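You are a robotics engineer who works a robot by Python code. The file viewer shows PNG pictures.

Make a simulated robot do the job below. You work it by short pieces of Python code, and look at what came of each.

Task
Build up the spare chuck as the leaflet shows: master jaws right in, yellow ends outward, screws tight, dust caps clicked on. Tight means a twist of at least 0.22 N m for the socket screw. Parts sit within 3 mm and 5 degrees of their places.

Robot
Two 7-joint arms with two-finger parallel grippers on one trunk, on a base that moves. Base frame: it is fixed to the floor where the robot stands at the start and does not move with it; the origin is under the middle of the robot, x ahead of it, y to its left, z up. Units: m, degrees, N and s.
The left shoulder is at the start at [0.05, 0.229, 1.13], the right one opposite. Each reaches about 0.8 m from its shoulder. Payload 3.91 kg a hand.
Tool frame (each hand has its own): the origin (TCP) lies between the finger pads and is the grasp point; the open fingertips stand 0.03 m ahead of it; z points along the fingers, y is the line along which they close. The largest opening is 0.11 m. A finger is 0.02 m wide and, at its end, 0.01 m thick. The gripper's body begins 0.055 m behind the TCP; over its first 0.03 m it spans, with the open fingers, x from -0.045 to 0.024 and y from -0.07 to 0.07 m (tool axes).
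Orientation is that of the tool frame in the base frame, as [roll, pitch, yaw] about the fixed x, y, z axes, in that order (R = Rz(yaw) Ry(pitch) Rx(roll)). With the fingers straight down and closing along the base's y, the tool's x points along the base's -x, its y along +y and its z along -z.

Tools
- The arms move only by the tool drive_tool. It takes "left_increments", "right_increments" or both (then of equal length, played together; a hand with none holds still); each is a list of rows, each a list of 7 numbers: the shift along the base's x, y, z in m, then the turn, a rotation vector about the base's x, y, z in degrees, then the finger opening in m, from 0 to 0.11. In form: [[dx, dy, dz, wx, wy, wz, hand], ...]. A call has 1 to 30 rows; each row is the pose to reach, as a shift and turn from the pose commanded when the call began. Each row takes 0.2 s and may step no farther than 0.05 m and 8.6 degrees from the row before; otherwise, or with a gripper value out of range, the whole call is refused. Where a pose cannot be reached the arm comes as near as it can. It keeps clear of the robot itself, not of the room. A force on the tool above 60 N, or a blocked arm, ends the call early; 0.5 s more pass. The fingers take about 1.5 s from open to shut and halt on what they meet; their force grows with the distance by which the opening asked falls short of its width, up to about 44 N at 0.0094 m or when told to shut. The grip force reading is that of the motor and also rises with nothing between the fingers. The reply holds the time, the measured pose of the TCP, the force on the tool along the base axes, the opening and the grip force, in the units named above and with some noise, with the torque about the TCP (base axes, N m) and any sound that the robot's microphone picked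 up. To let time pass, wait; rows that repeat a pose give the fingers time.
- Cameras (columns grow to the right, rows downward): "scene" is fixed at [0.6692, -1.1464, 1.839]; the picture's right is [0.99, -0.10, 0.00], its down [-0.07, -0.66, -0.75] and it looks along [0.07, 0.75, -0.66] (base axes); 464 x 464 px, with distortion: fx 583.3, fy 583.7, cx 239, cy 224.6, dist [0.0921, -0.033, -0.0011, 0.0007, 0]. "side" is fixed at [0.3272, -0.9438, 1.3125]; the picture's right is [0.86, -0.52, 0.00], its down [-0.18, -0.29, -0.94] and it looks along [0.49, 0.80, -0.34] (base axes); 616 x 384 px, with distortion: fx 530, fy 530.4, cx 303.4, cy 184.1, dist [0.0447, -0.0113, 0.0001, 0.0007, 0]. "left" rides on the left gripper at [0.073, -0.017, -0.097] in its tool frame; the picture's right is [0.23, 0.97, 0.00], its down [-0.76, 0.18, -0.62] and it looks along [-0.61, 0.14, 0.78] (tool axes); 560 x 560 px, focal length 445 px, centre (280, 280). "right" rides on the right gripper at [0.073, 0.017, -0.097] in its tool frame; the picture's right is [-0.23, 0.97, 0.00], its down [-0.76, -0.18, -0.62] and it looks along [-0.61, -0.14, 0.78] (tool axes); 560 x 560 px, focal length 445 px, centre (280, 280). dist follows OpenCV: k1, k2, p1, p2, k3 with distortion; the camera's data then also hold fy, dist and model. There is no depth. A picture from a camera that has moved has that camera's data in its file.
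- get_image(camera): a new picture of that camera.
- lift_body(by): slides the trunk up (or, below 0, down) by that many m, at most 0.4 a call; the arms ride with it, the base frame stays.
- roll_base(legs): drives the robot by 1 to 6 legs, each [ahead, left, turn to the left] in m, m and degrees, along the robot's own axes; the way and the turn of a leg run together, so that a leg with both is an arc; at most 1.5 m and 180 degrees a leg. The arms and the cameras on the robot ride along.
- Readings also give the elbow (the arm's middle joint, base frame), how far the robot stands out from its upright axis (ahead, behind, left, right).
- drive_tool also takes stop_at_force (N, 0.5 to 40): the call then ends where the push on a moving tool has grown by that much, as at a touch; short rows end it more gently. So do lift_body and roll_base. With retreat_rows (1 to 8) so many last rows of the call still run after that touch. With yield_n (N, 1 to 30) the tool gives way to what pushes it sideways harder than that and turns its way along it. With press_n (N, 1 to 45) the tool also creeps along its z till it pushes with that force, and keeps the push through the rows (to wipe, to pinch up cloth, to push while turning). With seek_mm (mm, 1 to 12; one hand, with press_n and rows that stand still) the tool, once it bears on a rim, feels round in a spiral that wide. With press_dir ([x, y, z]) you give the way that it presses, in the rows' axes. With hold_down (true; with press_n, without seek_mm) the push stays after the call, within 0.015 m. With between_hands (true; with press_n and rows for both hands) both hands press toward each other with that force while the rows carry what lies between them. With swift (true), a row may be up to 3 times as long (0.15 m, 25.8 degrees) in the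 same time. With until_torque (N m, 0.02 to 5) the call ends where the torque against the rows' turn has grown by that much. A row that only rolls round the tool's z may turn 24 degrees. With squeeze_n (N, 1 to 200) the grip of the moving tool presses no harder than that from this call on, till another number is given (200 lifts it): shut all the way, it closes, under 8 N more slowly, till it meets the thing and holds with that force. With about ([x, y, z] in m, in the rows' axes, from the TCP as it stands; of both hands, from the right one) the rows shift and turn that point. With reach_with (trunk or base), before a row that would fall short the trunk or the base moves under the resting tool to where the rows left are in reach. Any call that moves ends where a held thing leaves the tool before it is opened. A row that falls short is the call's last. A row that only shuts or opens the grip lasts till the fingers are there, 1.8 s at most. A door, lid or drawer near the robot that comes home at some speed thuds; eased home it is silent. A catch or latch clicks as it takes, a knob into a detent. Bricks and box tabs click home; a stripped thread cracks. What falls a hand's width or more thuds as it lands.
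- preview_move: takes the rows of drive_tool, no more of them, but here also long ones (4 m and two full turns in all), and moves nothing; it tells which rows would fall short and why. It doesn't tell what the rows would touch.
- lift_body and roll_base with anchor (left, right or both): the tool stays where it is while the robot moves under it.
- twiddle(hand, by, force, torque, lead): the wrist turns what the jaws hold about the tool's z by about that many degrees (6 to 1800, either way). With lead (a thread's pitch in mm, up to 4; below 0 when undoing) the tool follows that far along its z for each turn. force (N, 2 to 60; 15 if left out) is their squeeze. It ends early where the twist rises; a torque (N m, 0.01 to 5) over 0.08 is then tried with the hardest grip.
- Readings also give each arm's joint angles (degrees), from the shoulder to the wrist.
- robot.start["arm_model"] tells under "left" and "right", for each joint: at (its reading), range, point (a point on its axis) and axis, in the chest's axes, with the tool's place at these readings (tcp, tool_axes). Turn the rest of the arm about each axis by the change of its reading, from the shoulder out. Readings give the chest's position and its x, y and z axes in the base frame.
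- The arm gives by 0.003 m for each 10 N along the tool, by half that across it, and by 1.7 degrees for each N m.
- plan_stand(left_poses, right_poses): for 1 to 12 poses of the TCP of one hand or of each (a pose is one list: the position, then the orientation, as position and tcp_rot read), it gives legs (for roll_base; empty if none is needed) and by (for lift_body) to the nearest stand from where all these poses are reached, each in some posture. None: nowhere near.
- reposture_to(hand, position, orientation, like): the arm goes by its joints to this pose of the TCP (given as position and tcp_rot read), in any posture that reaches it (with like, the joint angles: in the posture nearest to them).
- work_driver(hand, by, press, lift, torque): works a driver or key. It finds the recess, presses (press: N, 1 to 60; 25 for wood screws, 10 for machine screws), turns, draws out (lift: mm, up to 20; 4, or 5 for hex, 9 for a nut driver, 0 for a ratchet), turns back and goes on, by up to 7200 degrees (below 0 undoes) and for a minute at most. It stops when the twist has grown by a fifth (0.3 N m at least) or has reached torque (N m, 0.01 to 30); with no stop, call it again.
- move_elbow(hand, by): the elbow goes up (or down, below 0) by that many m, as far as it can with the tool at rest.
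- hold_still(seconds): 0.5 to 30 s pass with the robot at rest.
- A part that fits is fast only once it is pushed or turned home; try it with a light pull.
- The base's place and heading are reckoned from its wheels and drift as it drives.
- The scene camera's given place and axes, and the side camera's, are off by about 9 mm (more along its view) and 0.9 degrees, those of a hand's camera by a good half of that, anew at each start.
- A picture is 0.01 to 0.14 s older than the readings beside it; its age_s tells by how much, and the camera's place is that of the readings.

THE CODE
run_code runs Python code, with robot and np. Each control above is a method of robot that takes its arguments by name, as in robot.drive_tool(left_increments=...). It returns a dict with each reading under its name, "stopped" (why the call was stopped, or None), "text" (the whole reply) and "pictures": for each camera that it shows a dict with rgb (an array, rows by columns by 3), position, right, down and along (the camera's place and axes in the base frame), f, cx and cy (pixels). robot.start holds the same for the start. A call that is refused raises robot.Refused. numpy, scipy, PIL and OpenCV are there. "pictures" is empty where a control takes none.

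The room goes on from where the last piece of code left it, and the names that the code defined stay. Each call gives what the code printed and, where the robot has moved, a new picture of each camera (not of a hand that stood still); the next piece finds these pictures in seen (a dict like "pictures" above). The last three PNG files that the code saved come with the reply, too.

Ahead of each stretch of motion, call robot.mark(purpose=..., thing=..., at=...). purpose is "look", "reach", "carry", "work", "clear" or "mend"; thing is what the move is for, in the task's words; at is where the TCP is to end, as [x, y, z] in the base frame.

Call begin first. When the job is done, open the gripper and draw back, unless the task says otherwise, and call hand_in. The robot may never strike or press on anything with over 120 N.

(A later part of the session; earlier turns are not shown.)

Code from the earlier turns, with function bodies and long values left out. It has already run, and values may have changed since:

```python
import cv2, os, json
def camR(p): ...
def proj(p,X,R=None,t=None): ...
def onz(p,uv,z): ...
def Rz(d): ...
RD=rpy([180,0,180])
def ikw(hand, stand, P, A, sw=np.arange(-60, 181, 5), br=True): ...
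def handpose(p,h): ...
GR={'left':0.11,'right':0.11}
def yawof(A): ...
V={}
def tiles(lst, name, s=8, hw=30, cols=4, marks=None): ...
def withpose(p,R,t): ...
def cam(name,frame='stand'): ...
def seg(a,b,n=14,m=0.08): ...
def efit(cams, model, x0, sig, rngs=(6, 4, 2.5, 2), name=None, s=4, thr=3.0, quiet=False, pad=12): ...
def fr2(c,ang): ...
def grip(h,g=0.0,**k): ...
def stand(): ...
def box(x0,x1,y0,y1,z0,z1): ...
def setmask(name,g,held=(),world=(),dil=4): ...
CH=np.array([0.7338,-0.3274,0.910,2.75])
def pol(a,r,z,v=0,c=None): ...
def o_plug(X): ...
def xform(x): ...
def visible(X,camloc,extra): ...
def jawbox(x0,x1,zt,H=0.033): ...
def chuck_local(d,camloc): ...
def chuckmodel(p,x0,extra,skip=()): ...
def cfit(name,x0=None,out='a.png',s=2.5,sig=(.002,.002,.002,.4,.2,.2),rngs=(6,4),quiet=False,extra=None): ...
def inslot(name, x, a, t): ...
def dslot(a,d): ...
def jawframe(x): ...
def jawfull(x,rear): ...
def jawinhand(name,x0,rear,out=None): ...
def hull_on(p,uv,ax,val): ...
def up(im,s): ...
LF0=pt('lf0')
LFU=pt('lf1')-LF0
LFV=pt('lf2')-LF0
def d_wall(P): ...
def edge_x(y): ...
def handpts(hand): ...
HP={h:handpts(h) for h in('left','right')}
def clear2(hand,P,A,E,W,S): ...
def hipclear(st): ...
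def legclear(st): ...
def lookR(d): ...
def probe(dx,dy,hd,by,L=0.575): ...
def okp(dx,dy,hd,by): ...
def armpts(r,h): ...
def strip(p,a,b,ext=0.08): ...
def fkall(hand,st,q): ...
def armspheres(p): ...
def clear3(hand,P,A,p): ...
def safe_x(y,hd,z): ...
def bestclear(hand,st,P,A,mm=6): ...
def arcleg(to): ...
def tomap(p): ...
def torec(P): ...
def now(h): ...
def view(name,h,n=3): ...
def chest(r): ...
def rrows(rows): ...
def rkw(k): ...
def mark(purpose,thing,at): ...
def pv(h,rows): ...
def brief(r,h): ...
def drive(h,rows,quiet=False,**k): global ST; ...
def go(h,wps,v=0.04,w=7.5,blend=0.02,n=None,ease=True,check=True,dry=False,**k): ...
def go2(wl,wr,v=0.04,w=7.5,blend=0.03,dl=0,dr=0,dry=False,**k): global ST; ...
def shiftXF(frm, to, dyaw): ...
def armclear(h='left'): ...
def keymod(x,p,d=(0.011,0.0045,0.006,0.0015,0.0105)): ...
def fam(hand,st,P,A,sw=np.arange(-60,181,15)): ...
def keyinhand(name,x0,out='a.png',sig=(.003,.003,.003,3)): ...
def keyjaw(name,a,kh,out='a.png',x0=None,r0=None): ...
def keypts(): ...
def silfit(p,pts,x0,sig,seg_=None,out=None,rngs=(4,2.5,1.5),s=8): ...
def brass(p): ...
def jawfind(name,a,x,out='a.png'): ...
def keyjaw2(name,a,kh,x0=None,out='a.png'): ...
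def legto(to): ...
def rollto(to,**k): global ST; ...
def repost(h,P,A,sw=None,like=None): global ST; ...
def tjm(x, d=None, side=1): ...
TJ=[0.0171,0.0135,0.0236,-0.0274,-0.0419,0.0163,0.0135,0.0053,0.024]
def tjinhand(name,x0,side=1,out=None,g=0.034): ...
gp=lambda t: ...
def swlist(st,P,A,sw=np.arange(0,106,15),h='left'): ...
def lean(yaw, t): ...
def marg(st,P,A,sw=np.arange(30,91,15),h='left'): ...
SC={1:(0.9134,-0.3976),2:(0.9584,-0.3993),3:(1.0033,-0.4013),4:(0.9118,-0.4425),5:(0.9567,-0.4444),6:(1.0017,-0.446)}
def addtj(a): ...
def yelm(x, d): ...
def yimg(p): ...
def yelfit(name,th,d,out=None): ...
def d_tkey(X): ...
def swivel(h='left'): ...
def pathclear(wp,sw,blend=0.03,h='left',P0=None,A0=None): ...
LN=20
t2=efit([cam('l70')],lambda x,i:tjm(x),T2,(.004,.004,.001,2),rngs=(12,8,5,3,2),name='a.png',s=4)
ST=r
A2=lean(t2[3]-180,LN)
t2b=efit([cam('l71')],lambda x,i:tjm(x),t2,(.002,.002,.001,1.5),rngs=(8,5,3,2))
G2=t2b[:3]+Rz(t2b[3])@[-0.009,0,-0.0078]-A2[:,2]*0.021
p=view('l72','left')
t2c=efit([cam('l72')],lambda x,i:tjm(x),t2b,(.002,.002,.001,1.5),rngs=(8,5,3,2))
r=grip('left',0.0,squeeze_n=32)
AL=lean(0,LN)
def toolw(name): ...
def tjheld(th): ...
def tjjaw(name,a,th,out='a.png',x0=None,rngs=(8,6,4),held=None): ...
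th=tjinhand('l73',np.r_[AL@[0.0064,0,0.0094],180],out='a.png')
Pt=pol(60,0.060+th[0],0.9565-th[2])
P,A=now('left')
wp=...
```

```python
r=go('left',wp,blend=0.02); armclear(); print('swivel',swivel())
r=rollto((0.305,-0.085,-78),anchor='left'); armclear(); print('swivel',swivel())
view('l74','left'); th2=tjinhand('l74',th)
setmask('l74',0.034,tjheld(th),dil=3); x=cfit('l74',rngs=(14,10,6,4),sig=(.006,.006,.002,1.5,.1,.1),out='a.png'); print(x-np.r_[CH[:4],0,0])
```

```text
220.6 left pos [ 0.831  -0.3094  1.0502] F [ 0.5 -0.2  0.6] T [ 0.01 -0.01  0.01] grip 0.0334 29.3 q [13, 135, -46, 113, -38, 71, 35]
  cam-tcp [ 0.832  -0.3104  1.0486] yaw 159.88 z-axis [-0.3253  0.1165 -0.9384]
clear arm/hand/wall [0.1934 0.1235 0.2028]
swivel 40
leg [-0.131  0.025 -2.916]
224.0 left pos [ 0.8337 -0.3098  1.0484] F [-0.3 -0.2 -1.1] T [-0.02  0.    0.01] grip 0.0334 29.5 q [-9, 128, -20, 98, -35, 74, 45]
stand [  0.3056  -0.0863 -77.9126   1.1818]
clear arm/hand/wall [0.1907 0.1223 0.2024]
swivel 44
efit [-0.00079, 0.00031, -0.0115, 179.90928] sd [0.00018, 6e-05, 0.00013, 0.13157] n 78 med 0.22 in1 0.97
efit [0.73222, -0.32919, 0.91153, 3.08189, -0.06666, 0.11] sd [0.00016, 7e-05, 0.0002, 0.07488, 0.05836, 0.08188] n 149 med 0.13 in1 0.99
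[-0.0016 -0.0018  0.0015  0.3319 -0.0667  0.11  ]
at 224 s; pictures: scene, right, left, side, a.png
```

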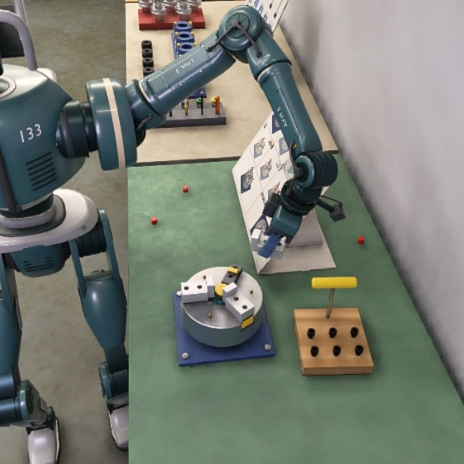

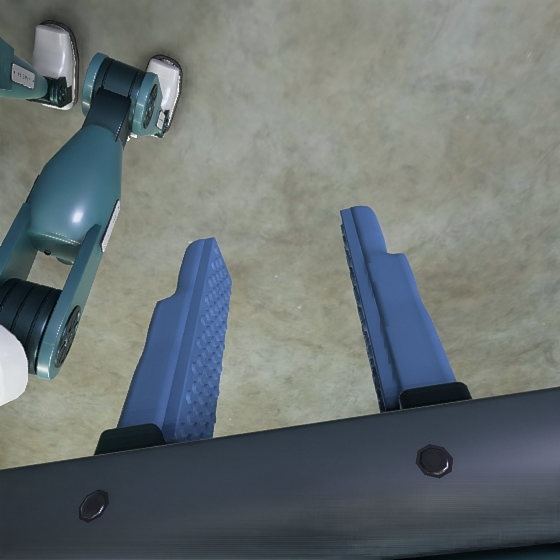

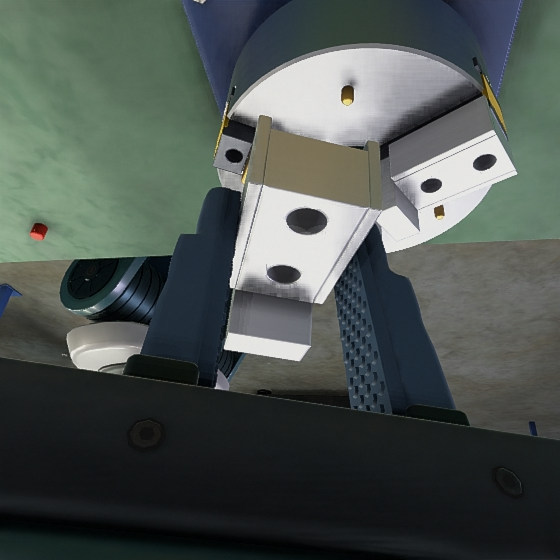

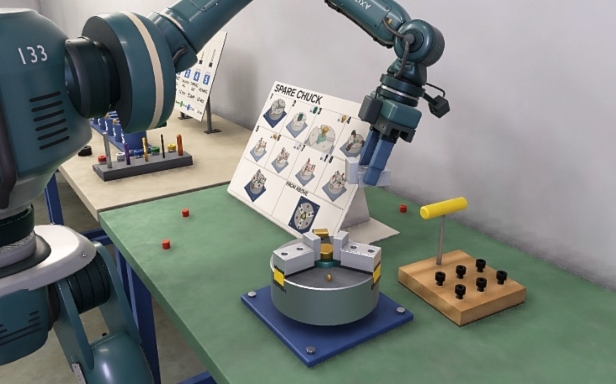

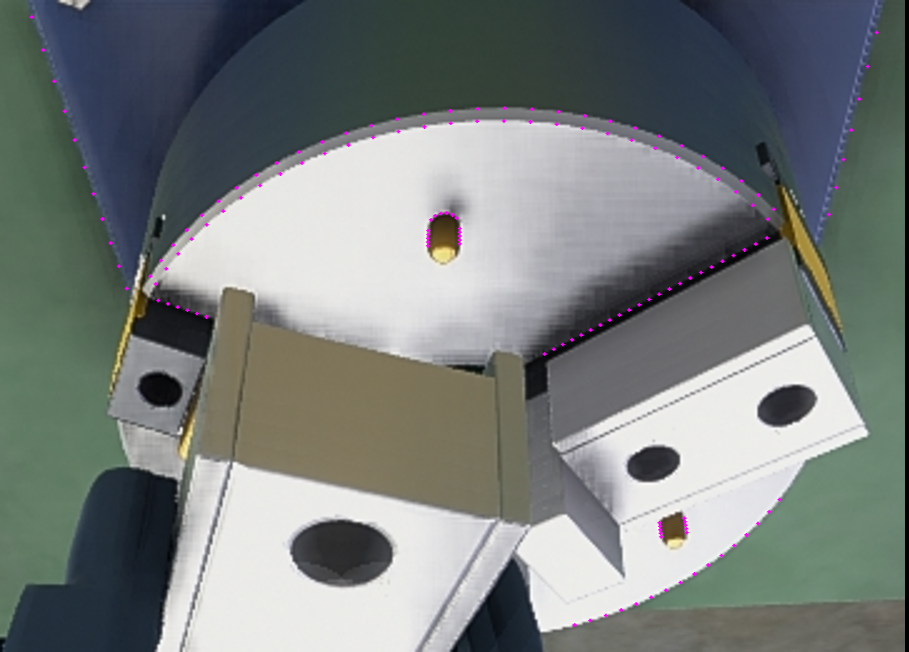

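```python
shiftXF(x,CH,CH[3]-x[3]); th=np.array([-0.0014,0.00025,-0.0113,180.0])
Pt=pol(60,0.060+th[0],0.9565-th[2]); 
wp=[(pol(60,0.064,1.015,v=-0.008),lean(232,LN),None),(Pt+[0,0,0.02],lean(242.75,LN),None),(Pt,lean(242.75,LN),None)]
r=go('left',wp,blend=0.02); armclear()
view('l75','left'); th2=tjinhand('l75',th); d,yw,x=tjjaw('l75',60,th); o=yelfit('l75',th,d,out='b.png')
```

```text
227.3 left pos [ 0.7611 -0.2749  0.968 ] F [-0.4 -0.4 -1.6] T [0.03 0.06 0.02] grip 0.0334 29.1 q [0, 137, -45, 132, -30, 17, 116]
  cam-tcp [ 0.7618 -0.2741  0.968 ] yaw -117.34 z-axis [-0.1604 -0.3044 -0.9389]
clear arm/hand/wall [0.1644 0.1162 0.3285]
efit [-0.00144, 0.00021, -0.01123, 179.68543] sd [0.0002, 7e-05, 0.00014, 0.15623] n 73 med 0.33 in1 0.79
efit [0.73476, -0.32763, 0.91146, 2.74166, -0.13614, 0.07117] sd [4e-05, 6e-05, 0.0001, 0.08201, 0.08022, 0.04081] n 152 med 0.17 in1 0.97
top jaw middle in slot frame (r,v,z) [61.25  0.24 45.39] yaw -0.13 tilt [0.03 0.15]
top jaw - master (u,v,z) [ 1.73  0.24 14.13] yaw -0.32
at 227 s; pictures: scene, left, side, a.png, b.png
```

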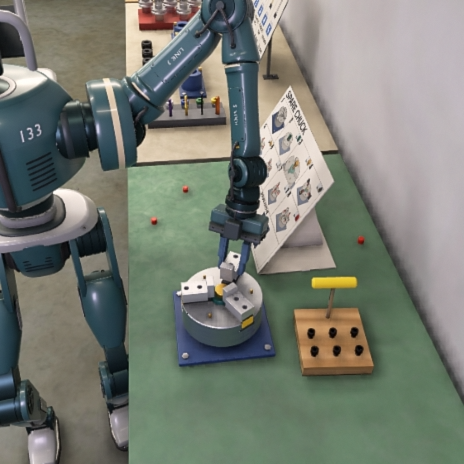

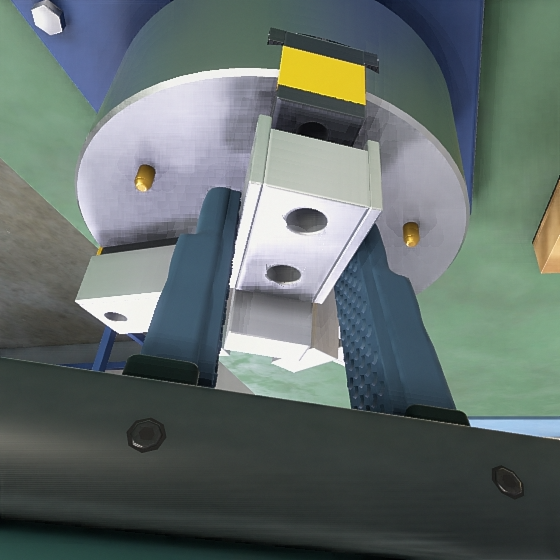

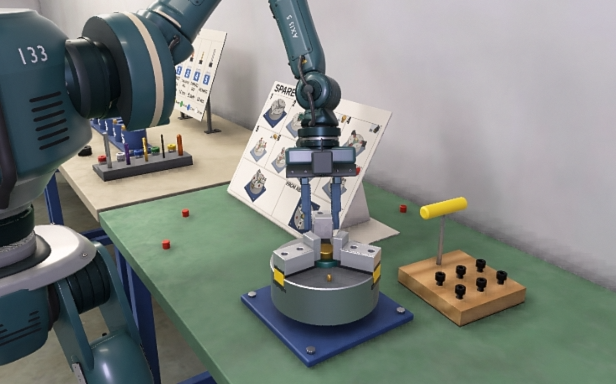

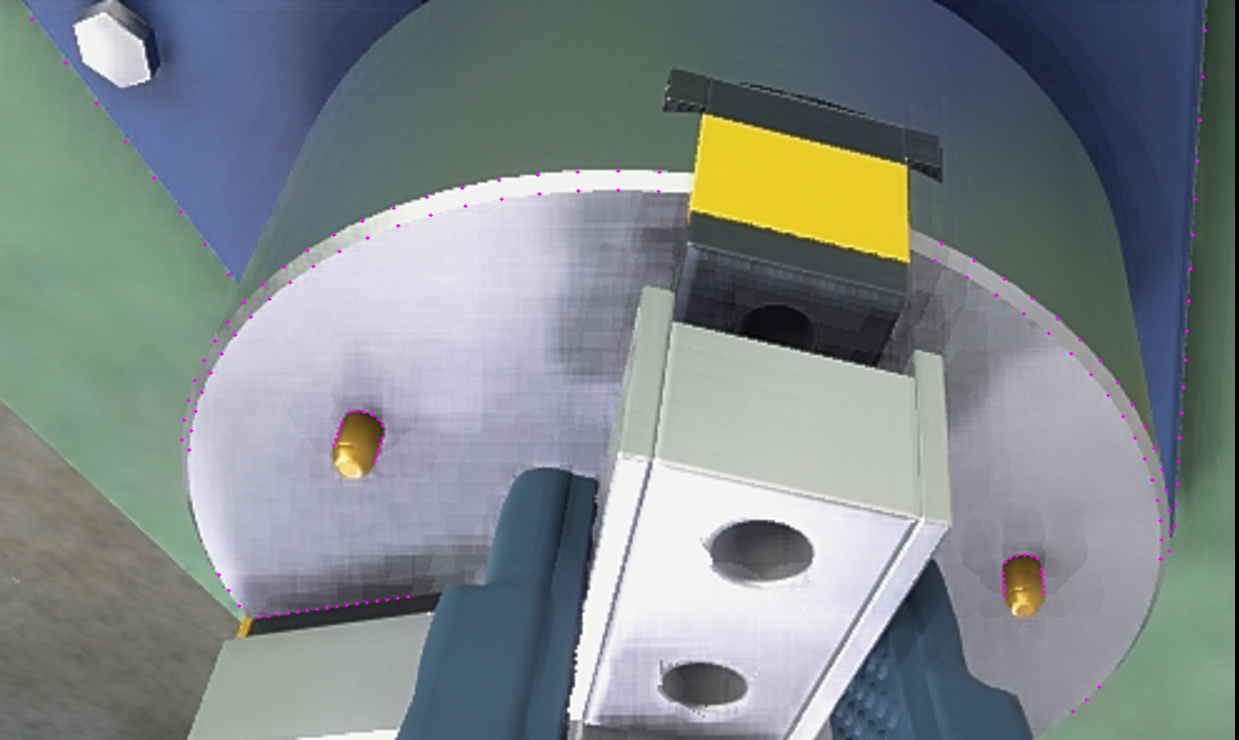

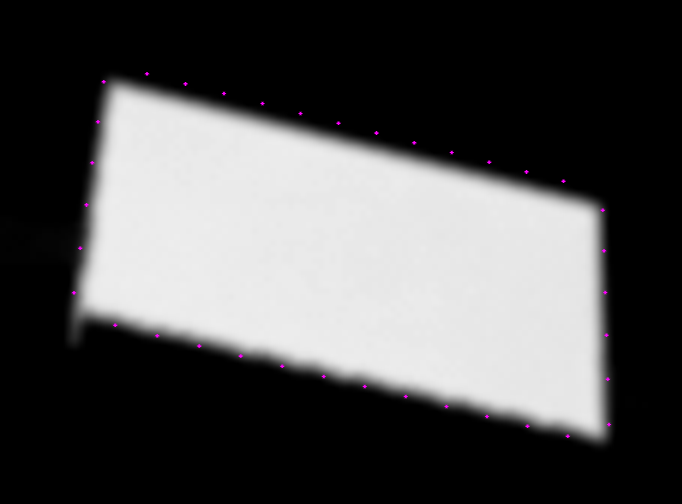

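```python
g=GR['left']
rows=[list(dslot(60,[-1.0*min(1,k/4),0.15*min(1,k/4),-k]))+[0,0,0.1*min(1,k/3),g] for k in(1.5,4,6,8,10,12,13.5,15,16.5,17.5)]
r=drive('left',rows,stop_at_force=7)
view('l76','left'); th2=tjinhand('l76',th); d,yw,x=tjjaw('l76',60,th); o=yelfit('l76',th,d)
```

```text
STOP: stopped in row 10 (left hand): the force on the tool changed by as much as was asked; the commanded pose now l
229.9 left pos [ 0.7607 -0.2766  0.9556] F [-0.4  2.9  1. ] T [ 0.04 -0.04 -0.01] grip 0.0334 29.3 q [-4, 135, -44, 132, -31, 14, 116]
efit [-0.00036, 0.00037, -0.01171, 179.81381] sd [0.00017, 6e-05, 0.00012, 0.1348] n 76 med 0.21 in1 0.86
efit [0.7355, -0.3272, 0.91062, 2.76654, -0.0957, -0.02841] sd [4e-05, 6e-05, 9e-05, 0.07882, 0.07558, 0.03804] n 147 med 0.15 in1 0.96
top jaw middle in slot frame (r,v,z) [60.01  0.08 31.59] yaw -0.10 tilt [ 0.19 -0.03]
top jaw - master (u,v,z) [0.67 0.1  0.36] yaw -0.28
at 230 s; pictures: scene, left, side, a.png
```

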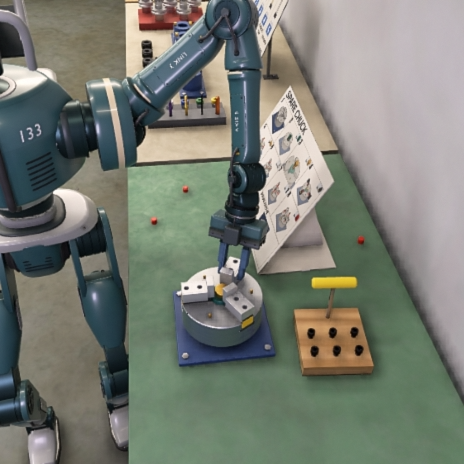

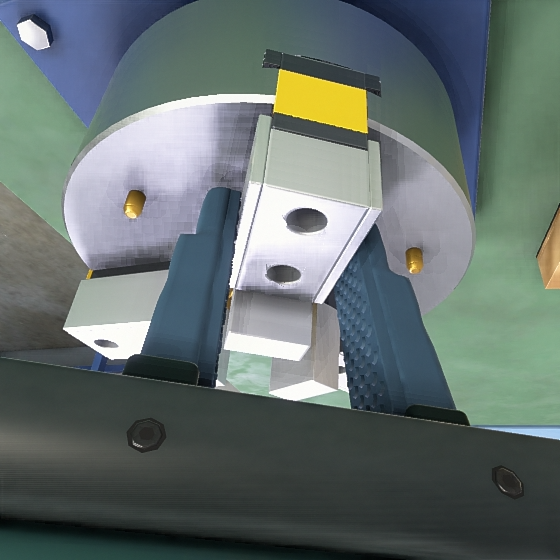

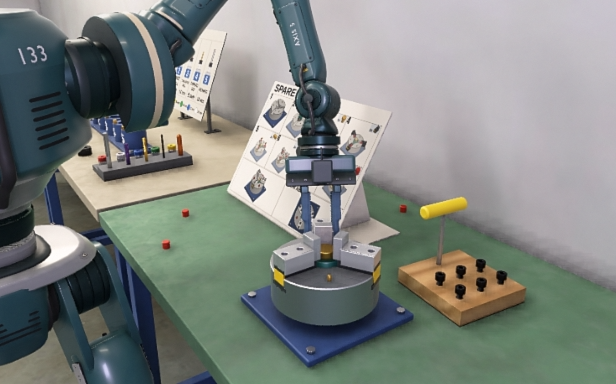

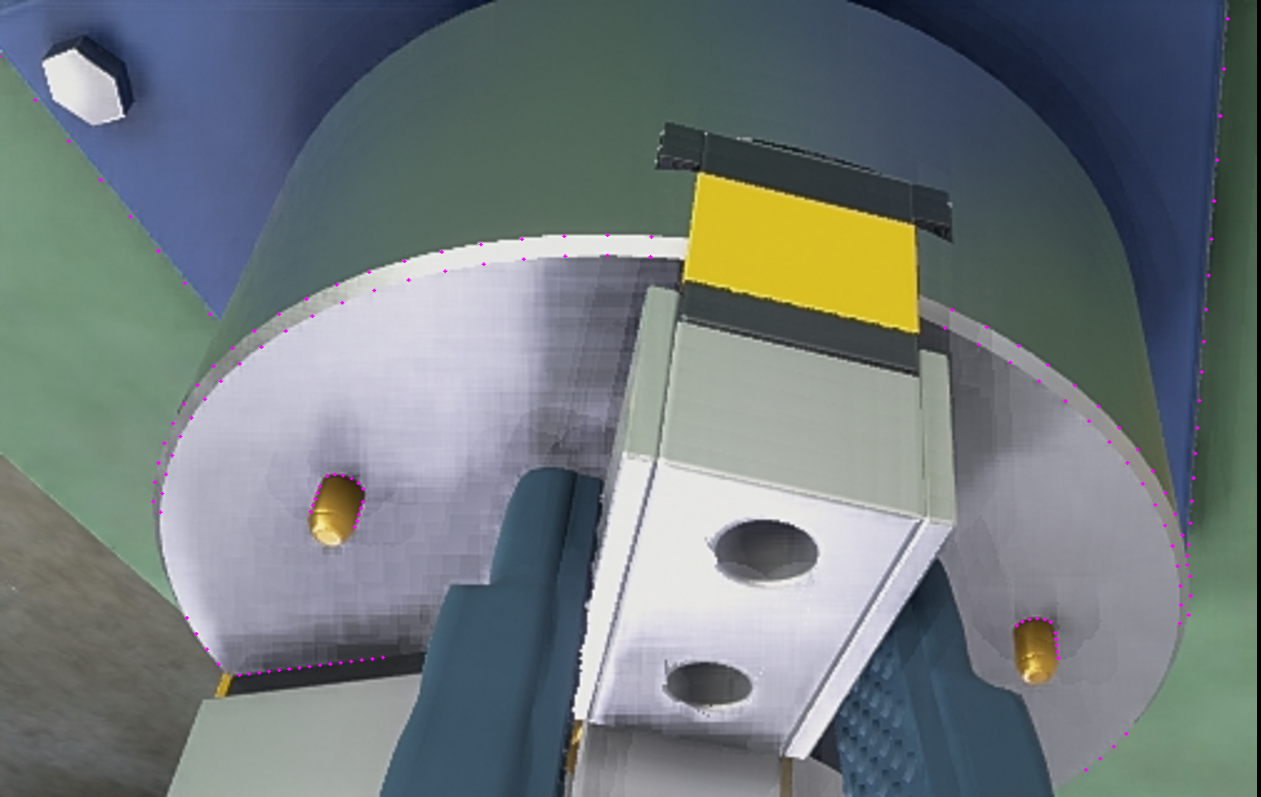

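```python
mark('clear','top jaw',pol(60,0.07,1.02))
r=grip('left',0.046); addtj(60)
L=[]
for n in V:
    try: q=cam(n)
    except Exception: continue
    for nm,c in (('scr',[0.958,-0.42,0.86]),):
        uv=proj(q,np.array(c))[0]; dd=(np.array(c)-q['position'])@q['along']
        if dd>0.05 and dd<0.45 and 20<uv[0]<540 and 20<uv[1]<370: print(n,nm,uv.round(),round(dd,2)); L.append((q,uv,n))
tiles(L[:8],'a.png',s=3,hw=80,cols=4)
for n in V:
    try: q=cam(n)
    except Exception: continue
    c=LF0+0.35*LFU+0.5*LFV; uv=proj(q,c)[0]; dd=(c-q['position'])@q['along']
    if dd>0.05 and 60<uv[0]<500 and 40<uv[1]<350: print('leaflet',n,uv.round(),round(dd,2))
```

```text
230.5 left pos [ 0.76   -0.2747  0.9537] F [0.  0.5 0.5] T [ 0.01 -0.03 -0.03] grip 0.0463 0.2 q [-4, 136, -44, 132, -31, 14, 116]
l5 scr [108. 366.] 0.35
r2 scr [453. 177.] 0.33
l45 scr [425. 342.] 0.33
leaflet l1 [250. 316.] 0.34
at 231 s; pictures: scene, left, side, a.png
```

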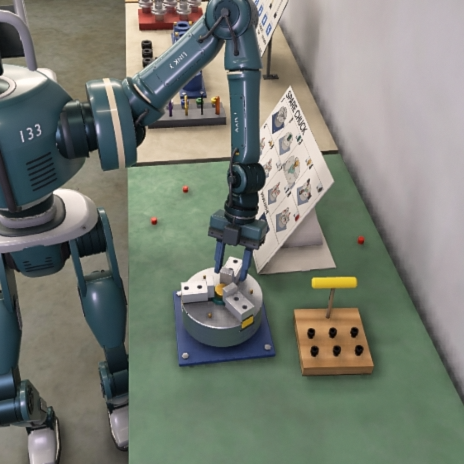

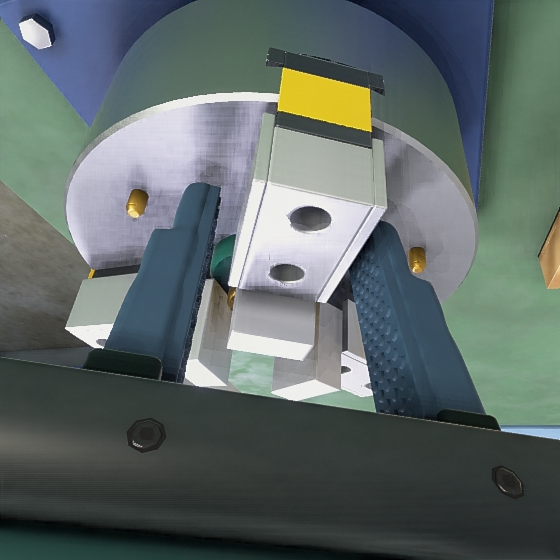

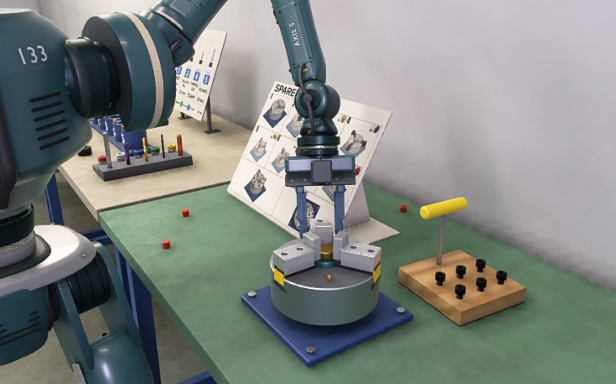

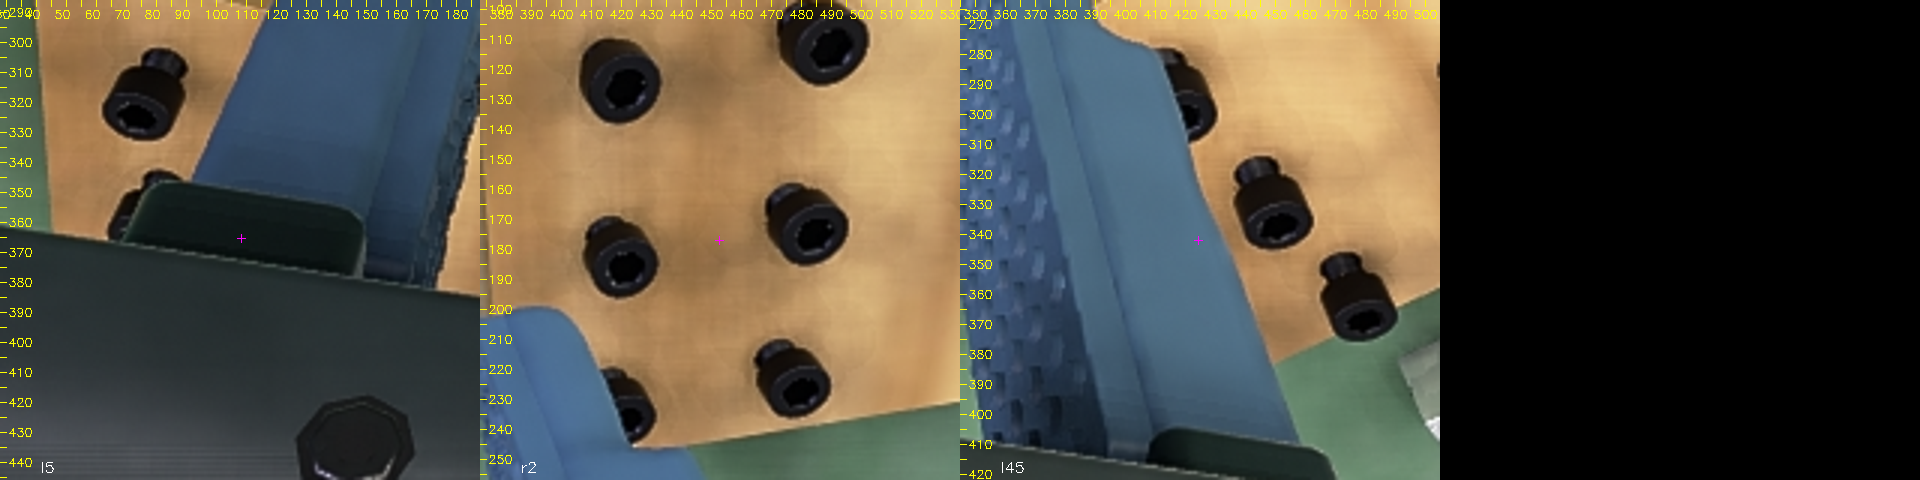

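```python
def cylsil(p,c,r,h,ax=(0,0,1),top=True,bot=True,n=14,arc=75):
    # silhouette of an upright cylinder with top centre c, seen from above
    ax=np.array(ax,float); ax/=np.linalg.norm(ax); c=np.array(c); w=np.array(p['position'])-c; w-=ax*(w@ax); d=np.linalg.norm(w); w/=d; s=np.cross(ax,w)
    k=min(r/d,0.9); a0=np.degrees(np.arccos(k)); L=[]
    f=lambda a,z:c+r*(np.cos(np.radians(a))[:,None]*w+np.sin(np.radians(a))[:,None]*s)+ax*z
    if top: L.append(f(np.linspace(a0+5,360-a0-5,n),0))
    for g in(-1,1): L.append(seg(f(np.array([g*a0]),0)[0],f(np.array([g*a0]),-h)[0],5))
    if bot:
        for g in(-1,1): L.append(f(g*np.linspace(arc-30,a0-5,4),-h))
    return L
def scrm(p,x,d):
    R,H,r=d; c=np.array(x[:3]); L=cylsil(p,c,R,H,arc=80)
    w=np.array(p['position'])-c; w[2]=0; w/=np.linalg.norm(w); s=np.cross([0,0,1],w)
    a=np.radians(np.linspace(-70,70,8)); L.append(np.r_[c[:2],0.8463+(c[2]-0.8646)]+r*(np.cos(a)[:,None]*w+np.sin(a)[:,None]*s))
    return L
for n,k in(('l45',5),('l45',6),('l60',1),('l60',2),('l60',4),('r2',2),('r2',3)):
    p=cam(n); p.pop('mask',None); c=np.r_[SC[k],0.8646]
    g=p['rgb'].astype(float).mean(2); uv=proj(p,c-[0,0,0.006])[0]; u,v=uv.astype(int); m=np.zeros_like(g,bool); m[max(v-26,0):v+26,max(u-26,0):u+26]=True; m&=(g<55)
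    b=np.argwhere(m).mean(0)[::-1]; c[:2]=onz(p,b,0.8586)[:2]
    xx=efit([p],lambda x,i:scrm(p,x,x[3:]),np.r_[c,0.008,0.010,0.0048],[.002,.002,0,.001,.002,.001],rngs=(4,3,2),name='s%s%d.png'%(n,k) if (n,k) in(('l45',5),('l60',1),('r2',2)) else None,s=8)
```

```text
efit [0.97112, -0.46914, 0.8646, 0.00746, 0.00782, 0.00519] sd [0.00047, 0.00048, 0.0, 0.00035, 0.00092, 0.00051] n 25 med 0.22 in1 0.84
efit [1.0262, -0.46866, 0.8646, 0.00778, 0.00984, 0.00362] sd [0.00058, 0.00045, 0.0, 0.00042, 0.00103, 0.00072] n 24 med 0.72 in1 0.79
efit [0.91598, -0.3886, 0.8646, 0.00791, 0.00951, 0.00556] sd [0.00024, 9e-05, 0.0, 0.00011, 0.00087, 0.00026] n 40 med 0.06 in1 1.00
efit [0.96114, -0.39011, 0.8646, 0.00786, 0.00972, 0.00562] sd [0.00026, 0.0001, 0.0, 0.00012, 0.00077, 0.00029] n 40 med 0.07 in1 1.00
efit [0.91435, -0.43356, 0.8646, 0.00791, 0.00946, 0.00561] sd [0.00021, 8e-05, 0.0, 9e-05, 0.00081, 0.00023] n 40 med 0.04 in1 1.00
efit [0.95962, -0.39892, 0.8646, 0.00789, 0.00947, 0.00561] sd [0.00021, 0.00016, 0.0, 0.00011, 0.00093, 0.00027] n 40 med 0.05 in1 1.00
efit [1.0048, -0.4008, 0.8646, 0.00787, 0.00955, 0.00554] sd [0.00026, 0.00016, 0.0, 0.00013, 0.0009, 0.00031] n 40 med 0.05 in1 1.00
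at 231 s; pictures: sl455.png, sl601.png, sr22.png
```

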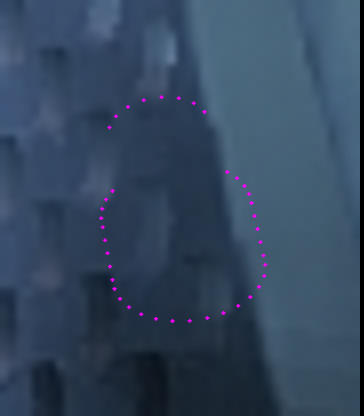

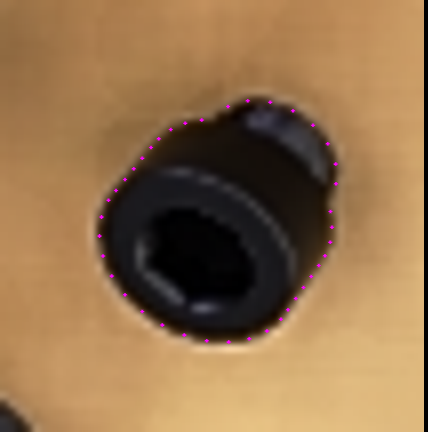

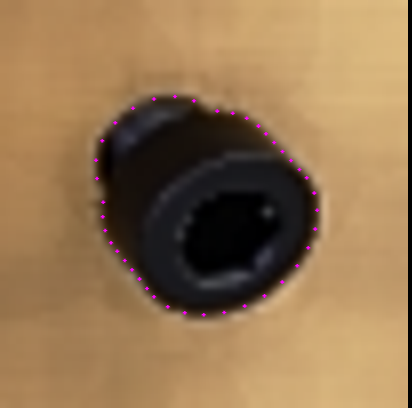

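```python
SD=[0.0079,0.0097,0.0056]
def scrgrip(c,A): return np.array([c[0],c[1],c[2]-0.0085])-A[:,2]*0.0296 if A[2,2]<-0.99 else np.array([c[0],c[1],c[2]-0.0095])-A[:,2]*0.0296+A[:,0]*0.0015
A1=lean(100,LN); s1=np.r_[SC[1],0.8646]; G=scrgrip(s1,A1); print(G)
H=G-A1[:,2]*0.04
P,A=now('left')
wp=[(P+[0.006,0.008,0.055],lean(240,LN),0.044),([0.84,-0.36,1.045],lean(165,LN),0.036),(H+[-0.012,-0.015,0.065],lean(104,LN),0.03),(H,A1,0.03)]
pathclear(wp,45); go('left',wp,blend=0.03,dry=True)
```

```text
[ 0.9154 -0.409   0.8824]
[ 0.762 -0.273  0.964] [0.162 0.113 0.328] tkey 0.120 0.216 [16, 126, -51, 132, -62, 28, 143]
[ 0.765 -0.27   0.992] [0.171 0.122 0.323] tkey 0.120 0.236 [19, 131, -50, 132, -53, 32, 134]
[ 0.771 -0.272  1.011] [0.173 0.119 0.313] tkey 0.119 0.245 [19, 133, -48, 130, -45, 37, 124]
[ 0.778 -0.281  1.015] [0.167 0.105 0.3  ] tkey 0.113 0.237 [16, 132, -45, 126, -41, 41, 115]
[ 0.785 -0.29   1.018] [0.164 0.091 0.285] tkey 0.108 0.230 [13, 130, -41, 121, -38, 44, 106]
[ 0.792 -0.299  1.022] [0.163 0.083 0.268] tkey 0.104 0.225 [9, 129, -37, 117, -36, 49, 98]
[ 0.799 -0.308  1.025] [0.165 0.081 0.252] tkey 0.101 0.221 [5, 128, -33, 113, -34, 53, 91]
[ 0.806 -0.317  1.028] [0.17  0.087 0.238] tkey 0.100 0.218 [1, 127, -29, 109, -33, 57, 84]
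[ 0.813 -0.326  1.032] [0.177 0.099 0.226] tkey 0.099 0.217 [-4, 127, -24, 105, -33, 61, 77]
[ 0.82  -0.335  1.035] [0.185 0.116 0.215] tkey 0.099 0.218 [-8, 126, -19, 100, -33, 65, 70]
[ 0.827 -0.344  1.039] [0.194 0.135 0.207] tkey 0.099 0.220 [-13, 126, -15, 96, -33, 69, 64]
[ 0.834 -0.353  1.042] [0.202 0.15  0.2  ] tkey 0.090 0.223 [-18, 126, -10, 92, -33, 73, 57]
[ 0.842 -0.362  1.043] [0.208 0.158 0.194] tkey 0.080 0.225 [-23, 126, -5, 88, -34, 76, 51]
[ 0.849 -0.371  1.037] [0.209 0.164 0.19 ] tkey 0.067 0.222 [-29, 126, 0, 83, -36, 79, 44]
[ 0.857 -0.38   1.029] [0.21  0.168 0.188] tkey 0.053 0.218 [-35, 126, 5, 79, -38, 81, 37]
[ 0.865 -0.389  1.022] [0.209 0.174 0.188] tkey 0.042 0.216 [-41, 127, 10, 75, -40, 83, 30]
[ 0.873 -0.398  1.015] [0.206 0.182 0.189] tkey 0.034 0.215 [-46, 128, 14, 71, -42, 85, 23]
[ 0.88  -0.408  1.008] [0.204 0.191 0.192] tkey 0.031 0.214 [-51, 129, 18, 67, -44, 86, 16]
[ 0.888 -0.417  1.001] [0.203 0.202 0.195] tkey 0.034 0.214 [-56, 130, 22, 63, -46, 88, 9]
[ 0.896 -0.426  0.994] [0.202 0.214 0.201] tkey 0.043 0.214 [-60, 131, 25, 58, -49, 89, 2]
[ 0.904 -0.434  0.985] [0.2   0.226 0.205] tkey 0.051 0.211 [-65, 133, 28, 55, -51, 89, -5]
[ 0.911 -0.431  0.957] no ik tkey 0.052
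[ 0.916 -0.425  0.929] no ik tkey 0.051
[ 0.918 -0.422  0.92 ] [0.17  0.215 0.196] tkey 0.049 0.154 [106, 49, -147, 53, -56, 83, -11]
NOT MOVED: 24 left hand would fall short: row 24 (row 24: joint 1, 2 at its end (1 is at the shoulder); short by 0.011 m and 1.0 degrees; another posture of the arm reaches the last pose; with reach_with the robot looks for a place from which the rows are in reach)
at 231 s; pictures: scene, side
```

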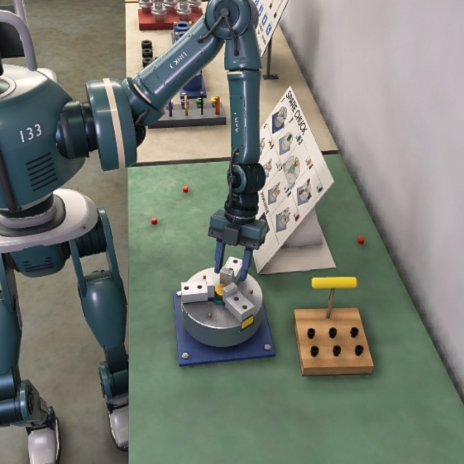

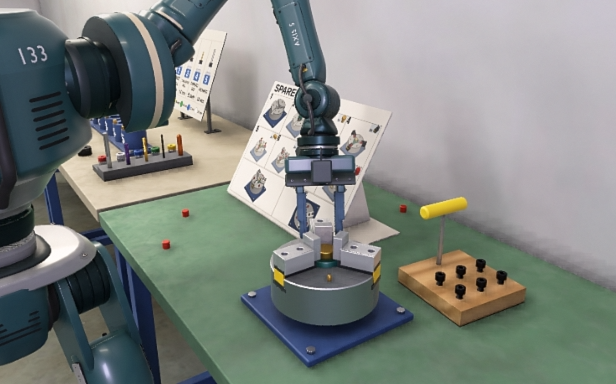

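```python
def jsim(qa,qb,h='left',n=11):
    st=stand()
    for t in np.linspace(0,1,n):
        P,A,p=fkall(h,st,qa+(qb-qa)*t); Xh=P+HP[h][0]@A.T; Xa,ra=armspheres(p)
        print('  ',P.round(3),A[:,2].round(2),clear3(h,P,A,p).round(3),'tkey %.3f'%(d_tkey(Xh)-HP[h][1]).min(),'E',p[3].round(2))
Pa=P+[0.008,0.008,0.07]; qa=[k for k in ikw('left',stand(),Pa,lean(240,LN),[40],br=False) if k[1][5]>0][-1][1]; print(qa.round())
Pb=H+[-0.008,-0.012,0.06]
for sw in(70,85):
    qb=ikw('left',stand(),Pb,A1,[sw])[0][1]; print(sw,qb.round()); jsim(qa,qb)
```

```text
[ 17. 139. -47. 131. -37.  34. 122.]
70 [ 102.   55. -119.   54.  -75.   99.   -6.]
   [ 0.769 -0.267  1.024] [-0.17 -0.3  -0.94] [0.184 0.134 0.318] tkey 0.125 E [0.74 0.01 1.4 ]
   [ 0.803 -0.266  1.013] [-0.22 -0.33 -0.92] [0.139 0.08  0.275] tkey 0.095 E [0.77 0.03 1.36]
   [ 0.829 -0.266  0.991] [-0.27 -0.34 -0.9 ] [0.095 0.028 0.236] tkey 0.071 E [0.79 0.04 1.31]
   [ 0.845 -0.271  0.962] [-0.34 -0.32 -0.89] [ 0.058 -0.013  0.203] tkey 0.056 E [0.81 0.04 1.27]
   [ 0.853 -0.283  0.931] [-0.4  -0.26 -0.88] [0.039 0.03  0.18 ] tkey 0.027 E [0.83 0.02 1.22]
   [ 0.857 -0.3    0.905] [-0.44 -0.18 -0.88] [0.035 0.046 0.167] tkey 0.005 E [ 0.84 -0.01  1.19]
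   [ 0.859 -0.323  0.888] [-0.45 -0.08 -0.89] [0.04  0.073 0.165] tkey -0.008 E [ 0.85 -0.05  1.17]
   [ 0.865 -0.349  0.884] [-0.42  0.04 -0.91] [0.056 0.108 0.171] tkey -0.012 E [ 0.85 -0.09  1.16]
   [ 0.876 -0.378  0.895] [-0.34  0.16 -0.93] [0.075 0.151 0.182] tkey 0.004 E [ 0.85 -0.14  1.17]
   [ 0.891 -0.407  0.926] [-0.22  0.26 -0.94] [0.11  0.19  0.196] tkey 0.030 E [ 0.84 -0.18  1.18]
   [ 0.91  -0.435  0.98 ] [-0.06  0.34 -0.94] [0.153 0.229 0.204] tkey 0.054 E [ 0.82 -0.22  1.21]
85 [ 90.  57. -96.  54. -88. 106.  -5.]
   [ 0.769 -0.267  1.024] [-0.17 -0.3  -0.94] [0.184 0.134 0.318] tkey 0.125 E [0.74 0.01 1.4 ]
   [ 0.803 -0.27   1.017] [-0.2  -0.32 -0.93] [0.146 0.082 0.278] tkey 0.095 E [0.77 0.03 1.36]
   [ 0.832 -0.273  1.001] [-0.24 -0.32 -0.92] [0.109 0.032 0.232] tkey 0.068 E [0.79 0.04 1.32]
   [ 0.854 -0.279  0.979] [-0.28 -0.29 -0.92] [0.077 0.003 0.194] tkey 0.046 E [0.81 0.04 1.27]
   [ 0.87  -0.289  0.955] [-0.31 -0.24 -0.92] [0.058 0.041 0.166] tkey 0.030 E [0.83 0.02 1.23]
   [ 0.881 -0.305  0.933] [-0.33 -0.17 -0.93] [0.05  0.057 0.15 ] tkey 0.015 E [ 0.84 -0.01  1.2 ]
   [ 0.888 -0.327  0.918] [-0.34 -0.07 -0.94] [0.049 0.078 0.145] tkey 0.005 E [ 0.85 -0.04  1.18]
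   [ 0.894 -0.352  0.912] [-0.31  0.03 -0.95] [0.058 0.112 0.151] tkey -0.010 E [ 0.85 -0.08  1.16]
   [ 0.9   -0.379  0.918] [-0.26  0.14 -0.96] [0.07  0.153 0.165] tkey 0.001 E [ 0.85 -0.13  1.16]
   [ 0.905 -0.407  0.941] [-0.17  0.24 -0.95] [0.097 0.19  0.187] tkey 0.031 E [ 0.84 -0.17  1.16]
   [ 0.91  -0.435  0.98 ] [-0.06  0.34 -0.94] [0.132 0.229 0.204] tkey 0.054 E [ 0.83 -0.21  1.18]
at 231 s; pictures: none, as the robot has not moved
```

```python
swlist(stand(),Pa,lean(232,LN),sw=[40,55,70,80,90])
mark('clear','top jaw',Pa)
r=go('left',[(P+[0.004,0.005,0.04],lean(242,LN),0.046),(Pa,lean(232,LN),0.042)],v=0.035)
E=np.array(ST['left_elbow']); print(E,swivel())
mark('reach','socket screw',G)
r=robot.move_elbow(hand='left',by=float(1.215-E[2])); ST=r; brief(r,'left'); print('swivel',swivel()); armclear()
wp=[([0.84,-0.36,1.05],lean(165,LN),0.036),(H+[-0.012,-0.015,0.068],lean(104,LN),0.03),(H,A1,0.03)]
pathclear(wp,85); go('left',wp,blend=0.03,dry=True)
```

```text
40 [16, 138, -47, 129, -35, 37, 112] m 9 clear [0.178 0.121 0.311] E [0.75 0.01 1.4 ]
     55 [30, 129, -50, 129, -52, 47, 127] m 15 clear [0.178 0.121 0.311] E [0.77 0.05 1.35]
     70 [49, 121, -59, 129, -64, 58, 136] m 15 clear [0.178 0.121 0.311] E [0.79 0.07 1.28]
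     80 [66, 117, -69, 129, -69, 67, 140] m 15 clear [0.173 0.121 0.311] E [0.8  0.08 1.24]
     90 [86, 115, -82, 129, -74, 75, 143] m 15 clear [0.14  0.121 0.311] E [0.8  0.08 1.19]
231.9 left pos [ 0.7693 -0.2676  1.0228] F [ 0.5 -0.6  0.4] T [0.   0.02 0.04] grip 0.042 0.1 q [14, 139, -46, 129, -32, 36, 110]
  cam-tcp [ 0.769  -0.2682  1.0236] yaw -127.66 z-axis [-0.2147 -0.2697 -0.9387]
[0.7384 0.0141 1.4022] 38
234.1 left pos [ 0.7692 -0.2676  1.0229] F [ 0.3 -0.6 -0.5] T [-0.   -0.02 -0.03] grip 0.042 0.0 q [74, 116, -74, 129, -71, 70, 142]
swivel 84
clear arm/hand/wall [0.1569 0.1218 0.3109]
[ 0.771 -0.271  1.024] [0.152 0.117 0.307] tkey 0.125 0.252 [75, 115, -75, 128, -71, 71, 140]
[ 0.777 -0.278  1.027] [0.148 0.105 0.297] tkey 0.120 0.246 [73, 112, -73, 125, -69, 73, 134]
[ 0.785 -0.288  1.03 ] [0.143 0.092 0.279] tkey 0.114 0.238 [69, 109, -69, 121, -67, 76, 126]
[ 0.793 -0.299  1.032] [0.138 0.085 0.262] tkey 0.110 0.232 [65, 106, -64, 116, -66, 78, 118]
[ 0.8   -0.309  1.035] [0.135 0.086 0.246] tkey 0.107 0.228 [57, 103, -57, 112, -64, 81, 110]
[ 0.808 -0.319  1.038] [0.133 0.095 0.232] tkey 0.105 0.225 [45, 100, -45, 107, -63, 85, 102]
[ 0.816 -0.329  1.041] [0.131 0.11  0.22 ] tkey 0.104 0.225 [26, 98, -26, 102, -63, 88, 94]
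[ 0.824 -0.339  1.044] [0.13  0.129 0.21 ] tkey 0.103 0.226 [0, 97, 1, 98, -63, 91, 86]
[ 0.832 -0.349  1.047] [0.13  0.15  0.202] tkey 0.096 0.228 [-26, 98, 27, 93, -63, 94, 79]
[ 0.84  -0.36   1.048] [0.13  0.158 0.195] tkey 0.086 0.230 [-44, 100, 44, 89, -64, 97, 71]
[ 0.848 -0.369  1.043] [0.128 0.165 0.191] tkey 0.073 0.225 [-57, 103, 57, 84, -65, 100, 62]
[ 0.856 -0.379  1.035] [0.126 0.168 0.189] tkey 0.059 0.220 [114, 75, -114, 80, -68, 102, 54]
[ 0.864 -0.388  1.028] [0.123 0.174 0.188] tkey 0.046 0.213 [107, 72, -109, 76, -70, 103, 45]
[ 0.872 -0.397  1.02 ] [0.122 0.181 0.189] tkey 0.037 0.207 [102, 69, -105, 71, -73, 105, 37]
[ 0.88  -0.407  1.012] [0.122 0.191 0.191] tkey 0.034 0.201 [99, 66, -102, 67, -76, 106, 28]
[ 0.888 -0.416  1.005] [0.125 0.202 0.195] tkey 0.036 0.195 [96, 63, -100, 63, -79, 106, 19]
[ 0.896 -0.426  0.997] [0.128 0.214 0.201] tkey 0.043 0.190 [94, 60, -98, 59, -83, 107, 10]
[ 0.904 -0.434  0.988] [0.132 0.226 0.205] tkey 0.052 0.183 [92, 58, -97, 55, -86, 106, 1]
[ 0.911 -0.431  0.958] [0.124 0.223 0.201] tkey 0.052 0.160 [87, 58, -94, 54, -89, 104, -3]
[ 0.916 -0.425  0.93 ] [0.115 0.217 0.197] tkey 0.051 0.136 [81, 58, -91, 54, -91, 101, -6]
[ 0.918 -0.422  0.92 ] [0.112 0.215 0.196] tkey 0.049 0.128 [80, 58, -90, 53, -92, 100, -6]
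NOT MOVED: 21 every row is in reach
at 234 s; pictures: scene, left, side
```

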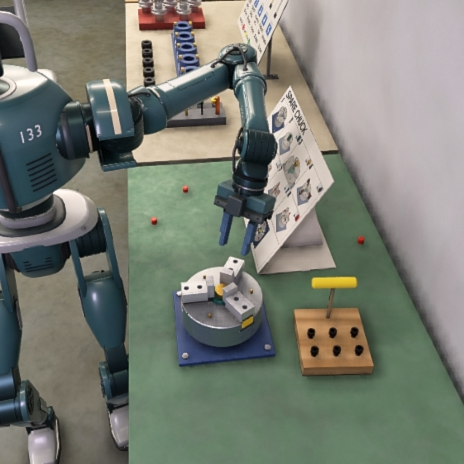

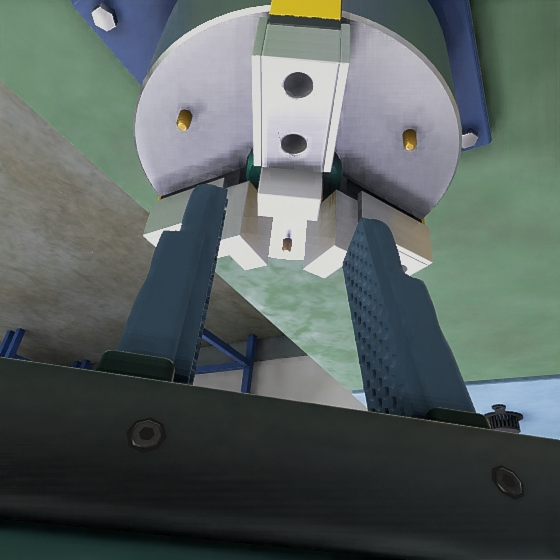

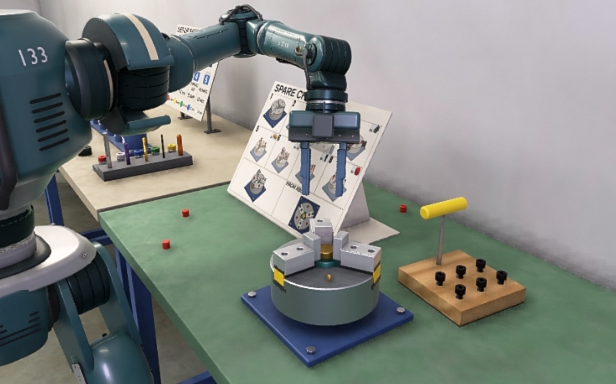

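```python
r=go('left',wp,blend=0.03); armclear(); print(swivel())
def scrfit(name,c,out='a.png',zs=0.0003):
    p=cam(name); c=np.array(c,float)
    g=p['rgb'].astype(float); dark=(g.max(2)<60)&(g[...,2]<g[...,0]+14)
    if 'mask' in p: dark&=~p['mask']
    uv=proj(p,c-[0,0,0.0065])[0]; m=np.zeros((560,560),np.uint8); rad=int(0.017*445/((c-p['position'])@p['along'])); cv2.circle(m,tuple(uv.astype(int).tolist()),rad,1,-1)
    b=np.argwhere(dark&(m>0)).mean(0)[::-1]+0.5; c[:2]=onz(p,b,c[2]-0.0065)[:2]
    return efit([p],lambda x,i:scrm(p,x,SD),c,[.002,.002,zs],rngs=(5,3,2),name=out,s=8)
p=view('l77','left'); setmask('l77',0.03,dil=1); s=scrfit('l77',s1)
```

```text
238.7 left pos [ 0.9151 -0.4225  0.9191] F [-0.  -0.6 -0.5] T [ 0.01 -0.    0.  ] grip 0.0298 0.0 q [74, 58, -79, 54, -97, 103, -6]
  cam-tcp [ 0.9162 -0.4212  0.9189] yaw 99.92 z-axis [-0.064   0.3305 -0.9416]
clear arm/hand/wall [0.1045 0.2143 0.1966]
92
efit [0.91477, -0.3982, 0.86466] sd [0.00014, 0.00033, 0.00029] n 24 med 0.32 in1 0.79
at 239 s; pictures: scene, left, side, a.png
```

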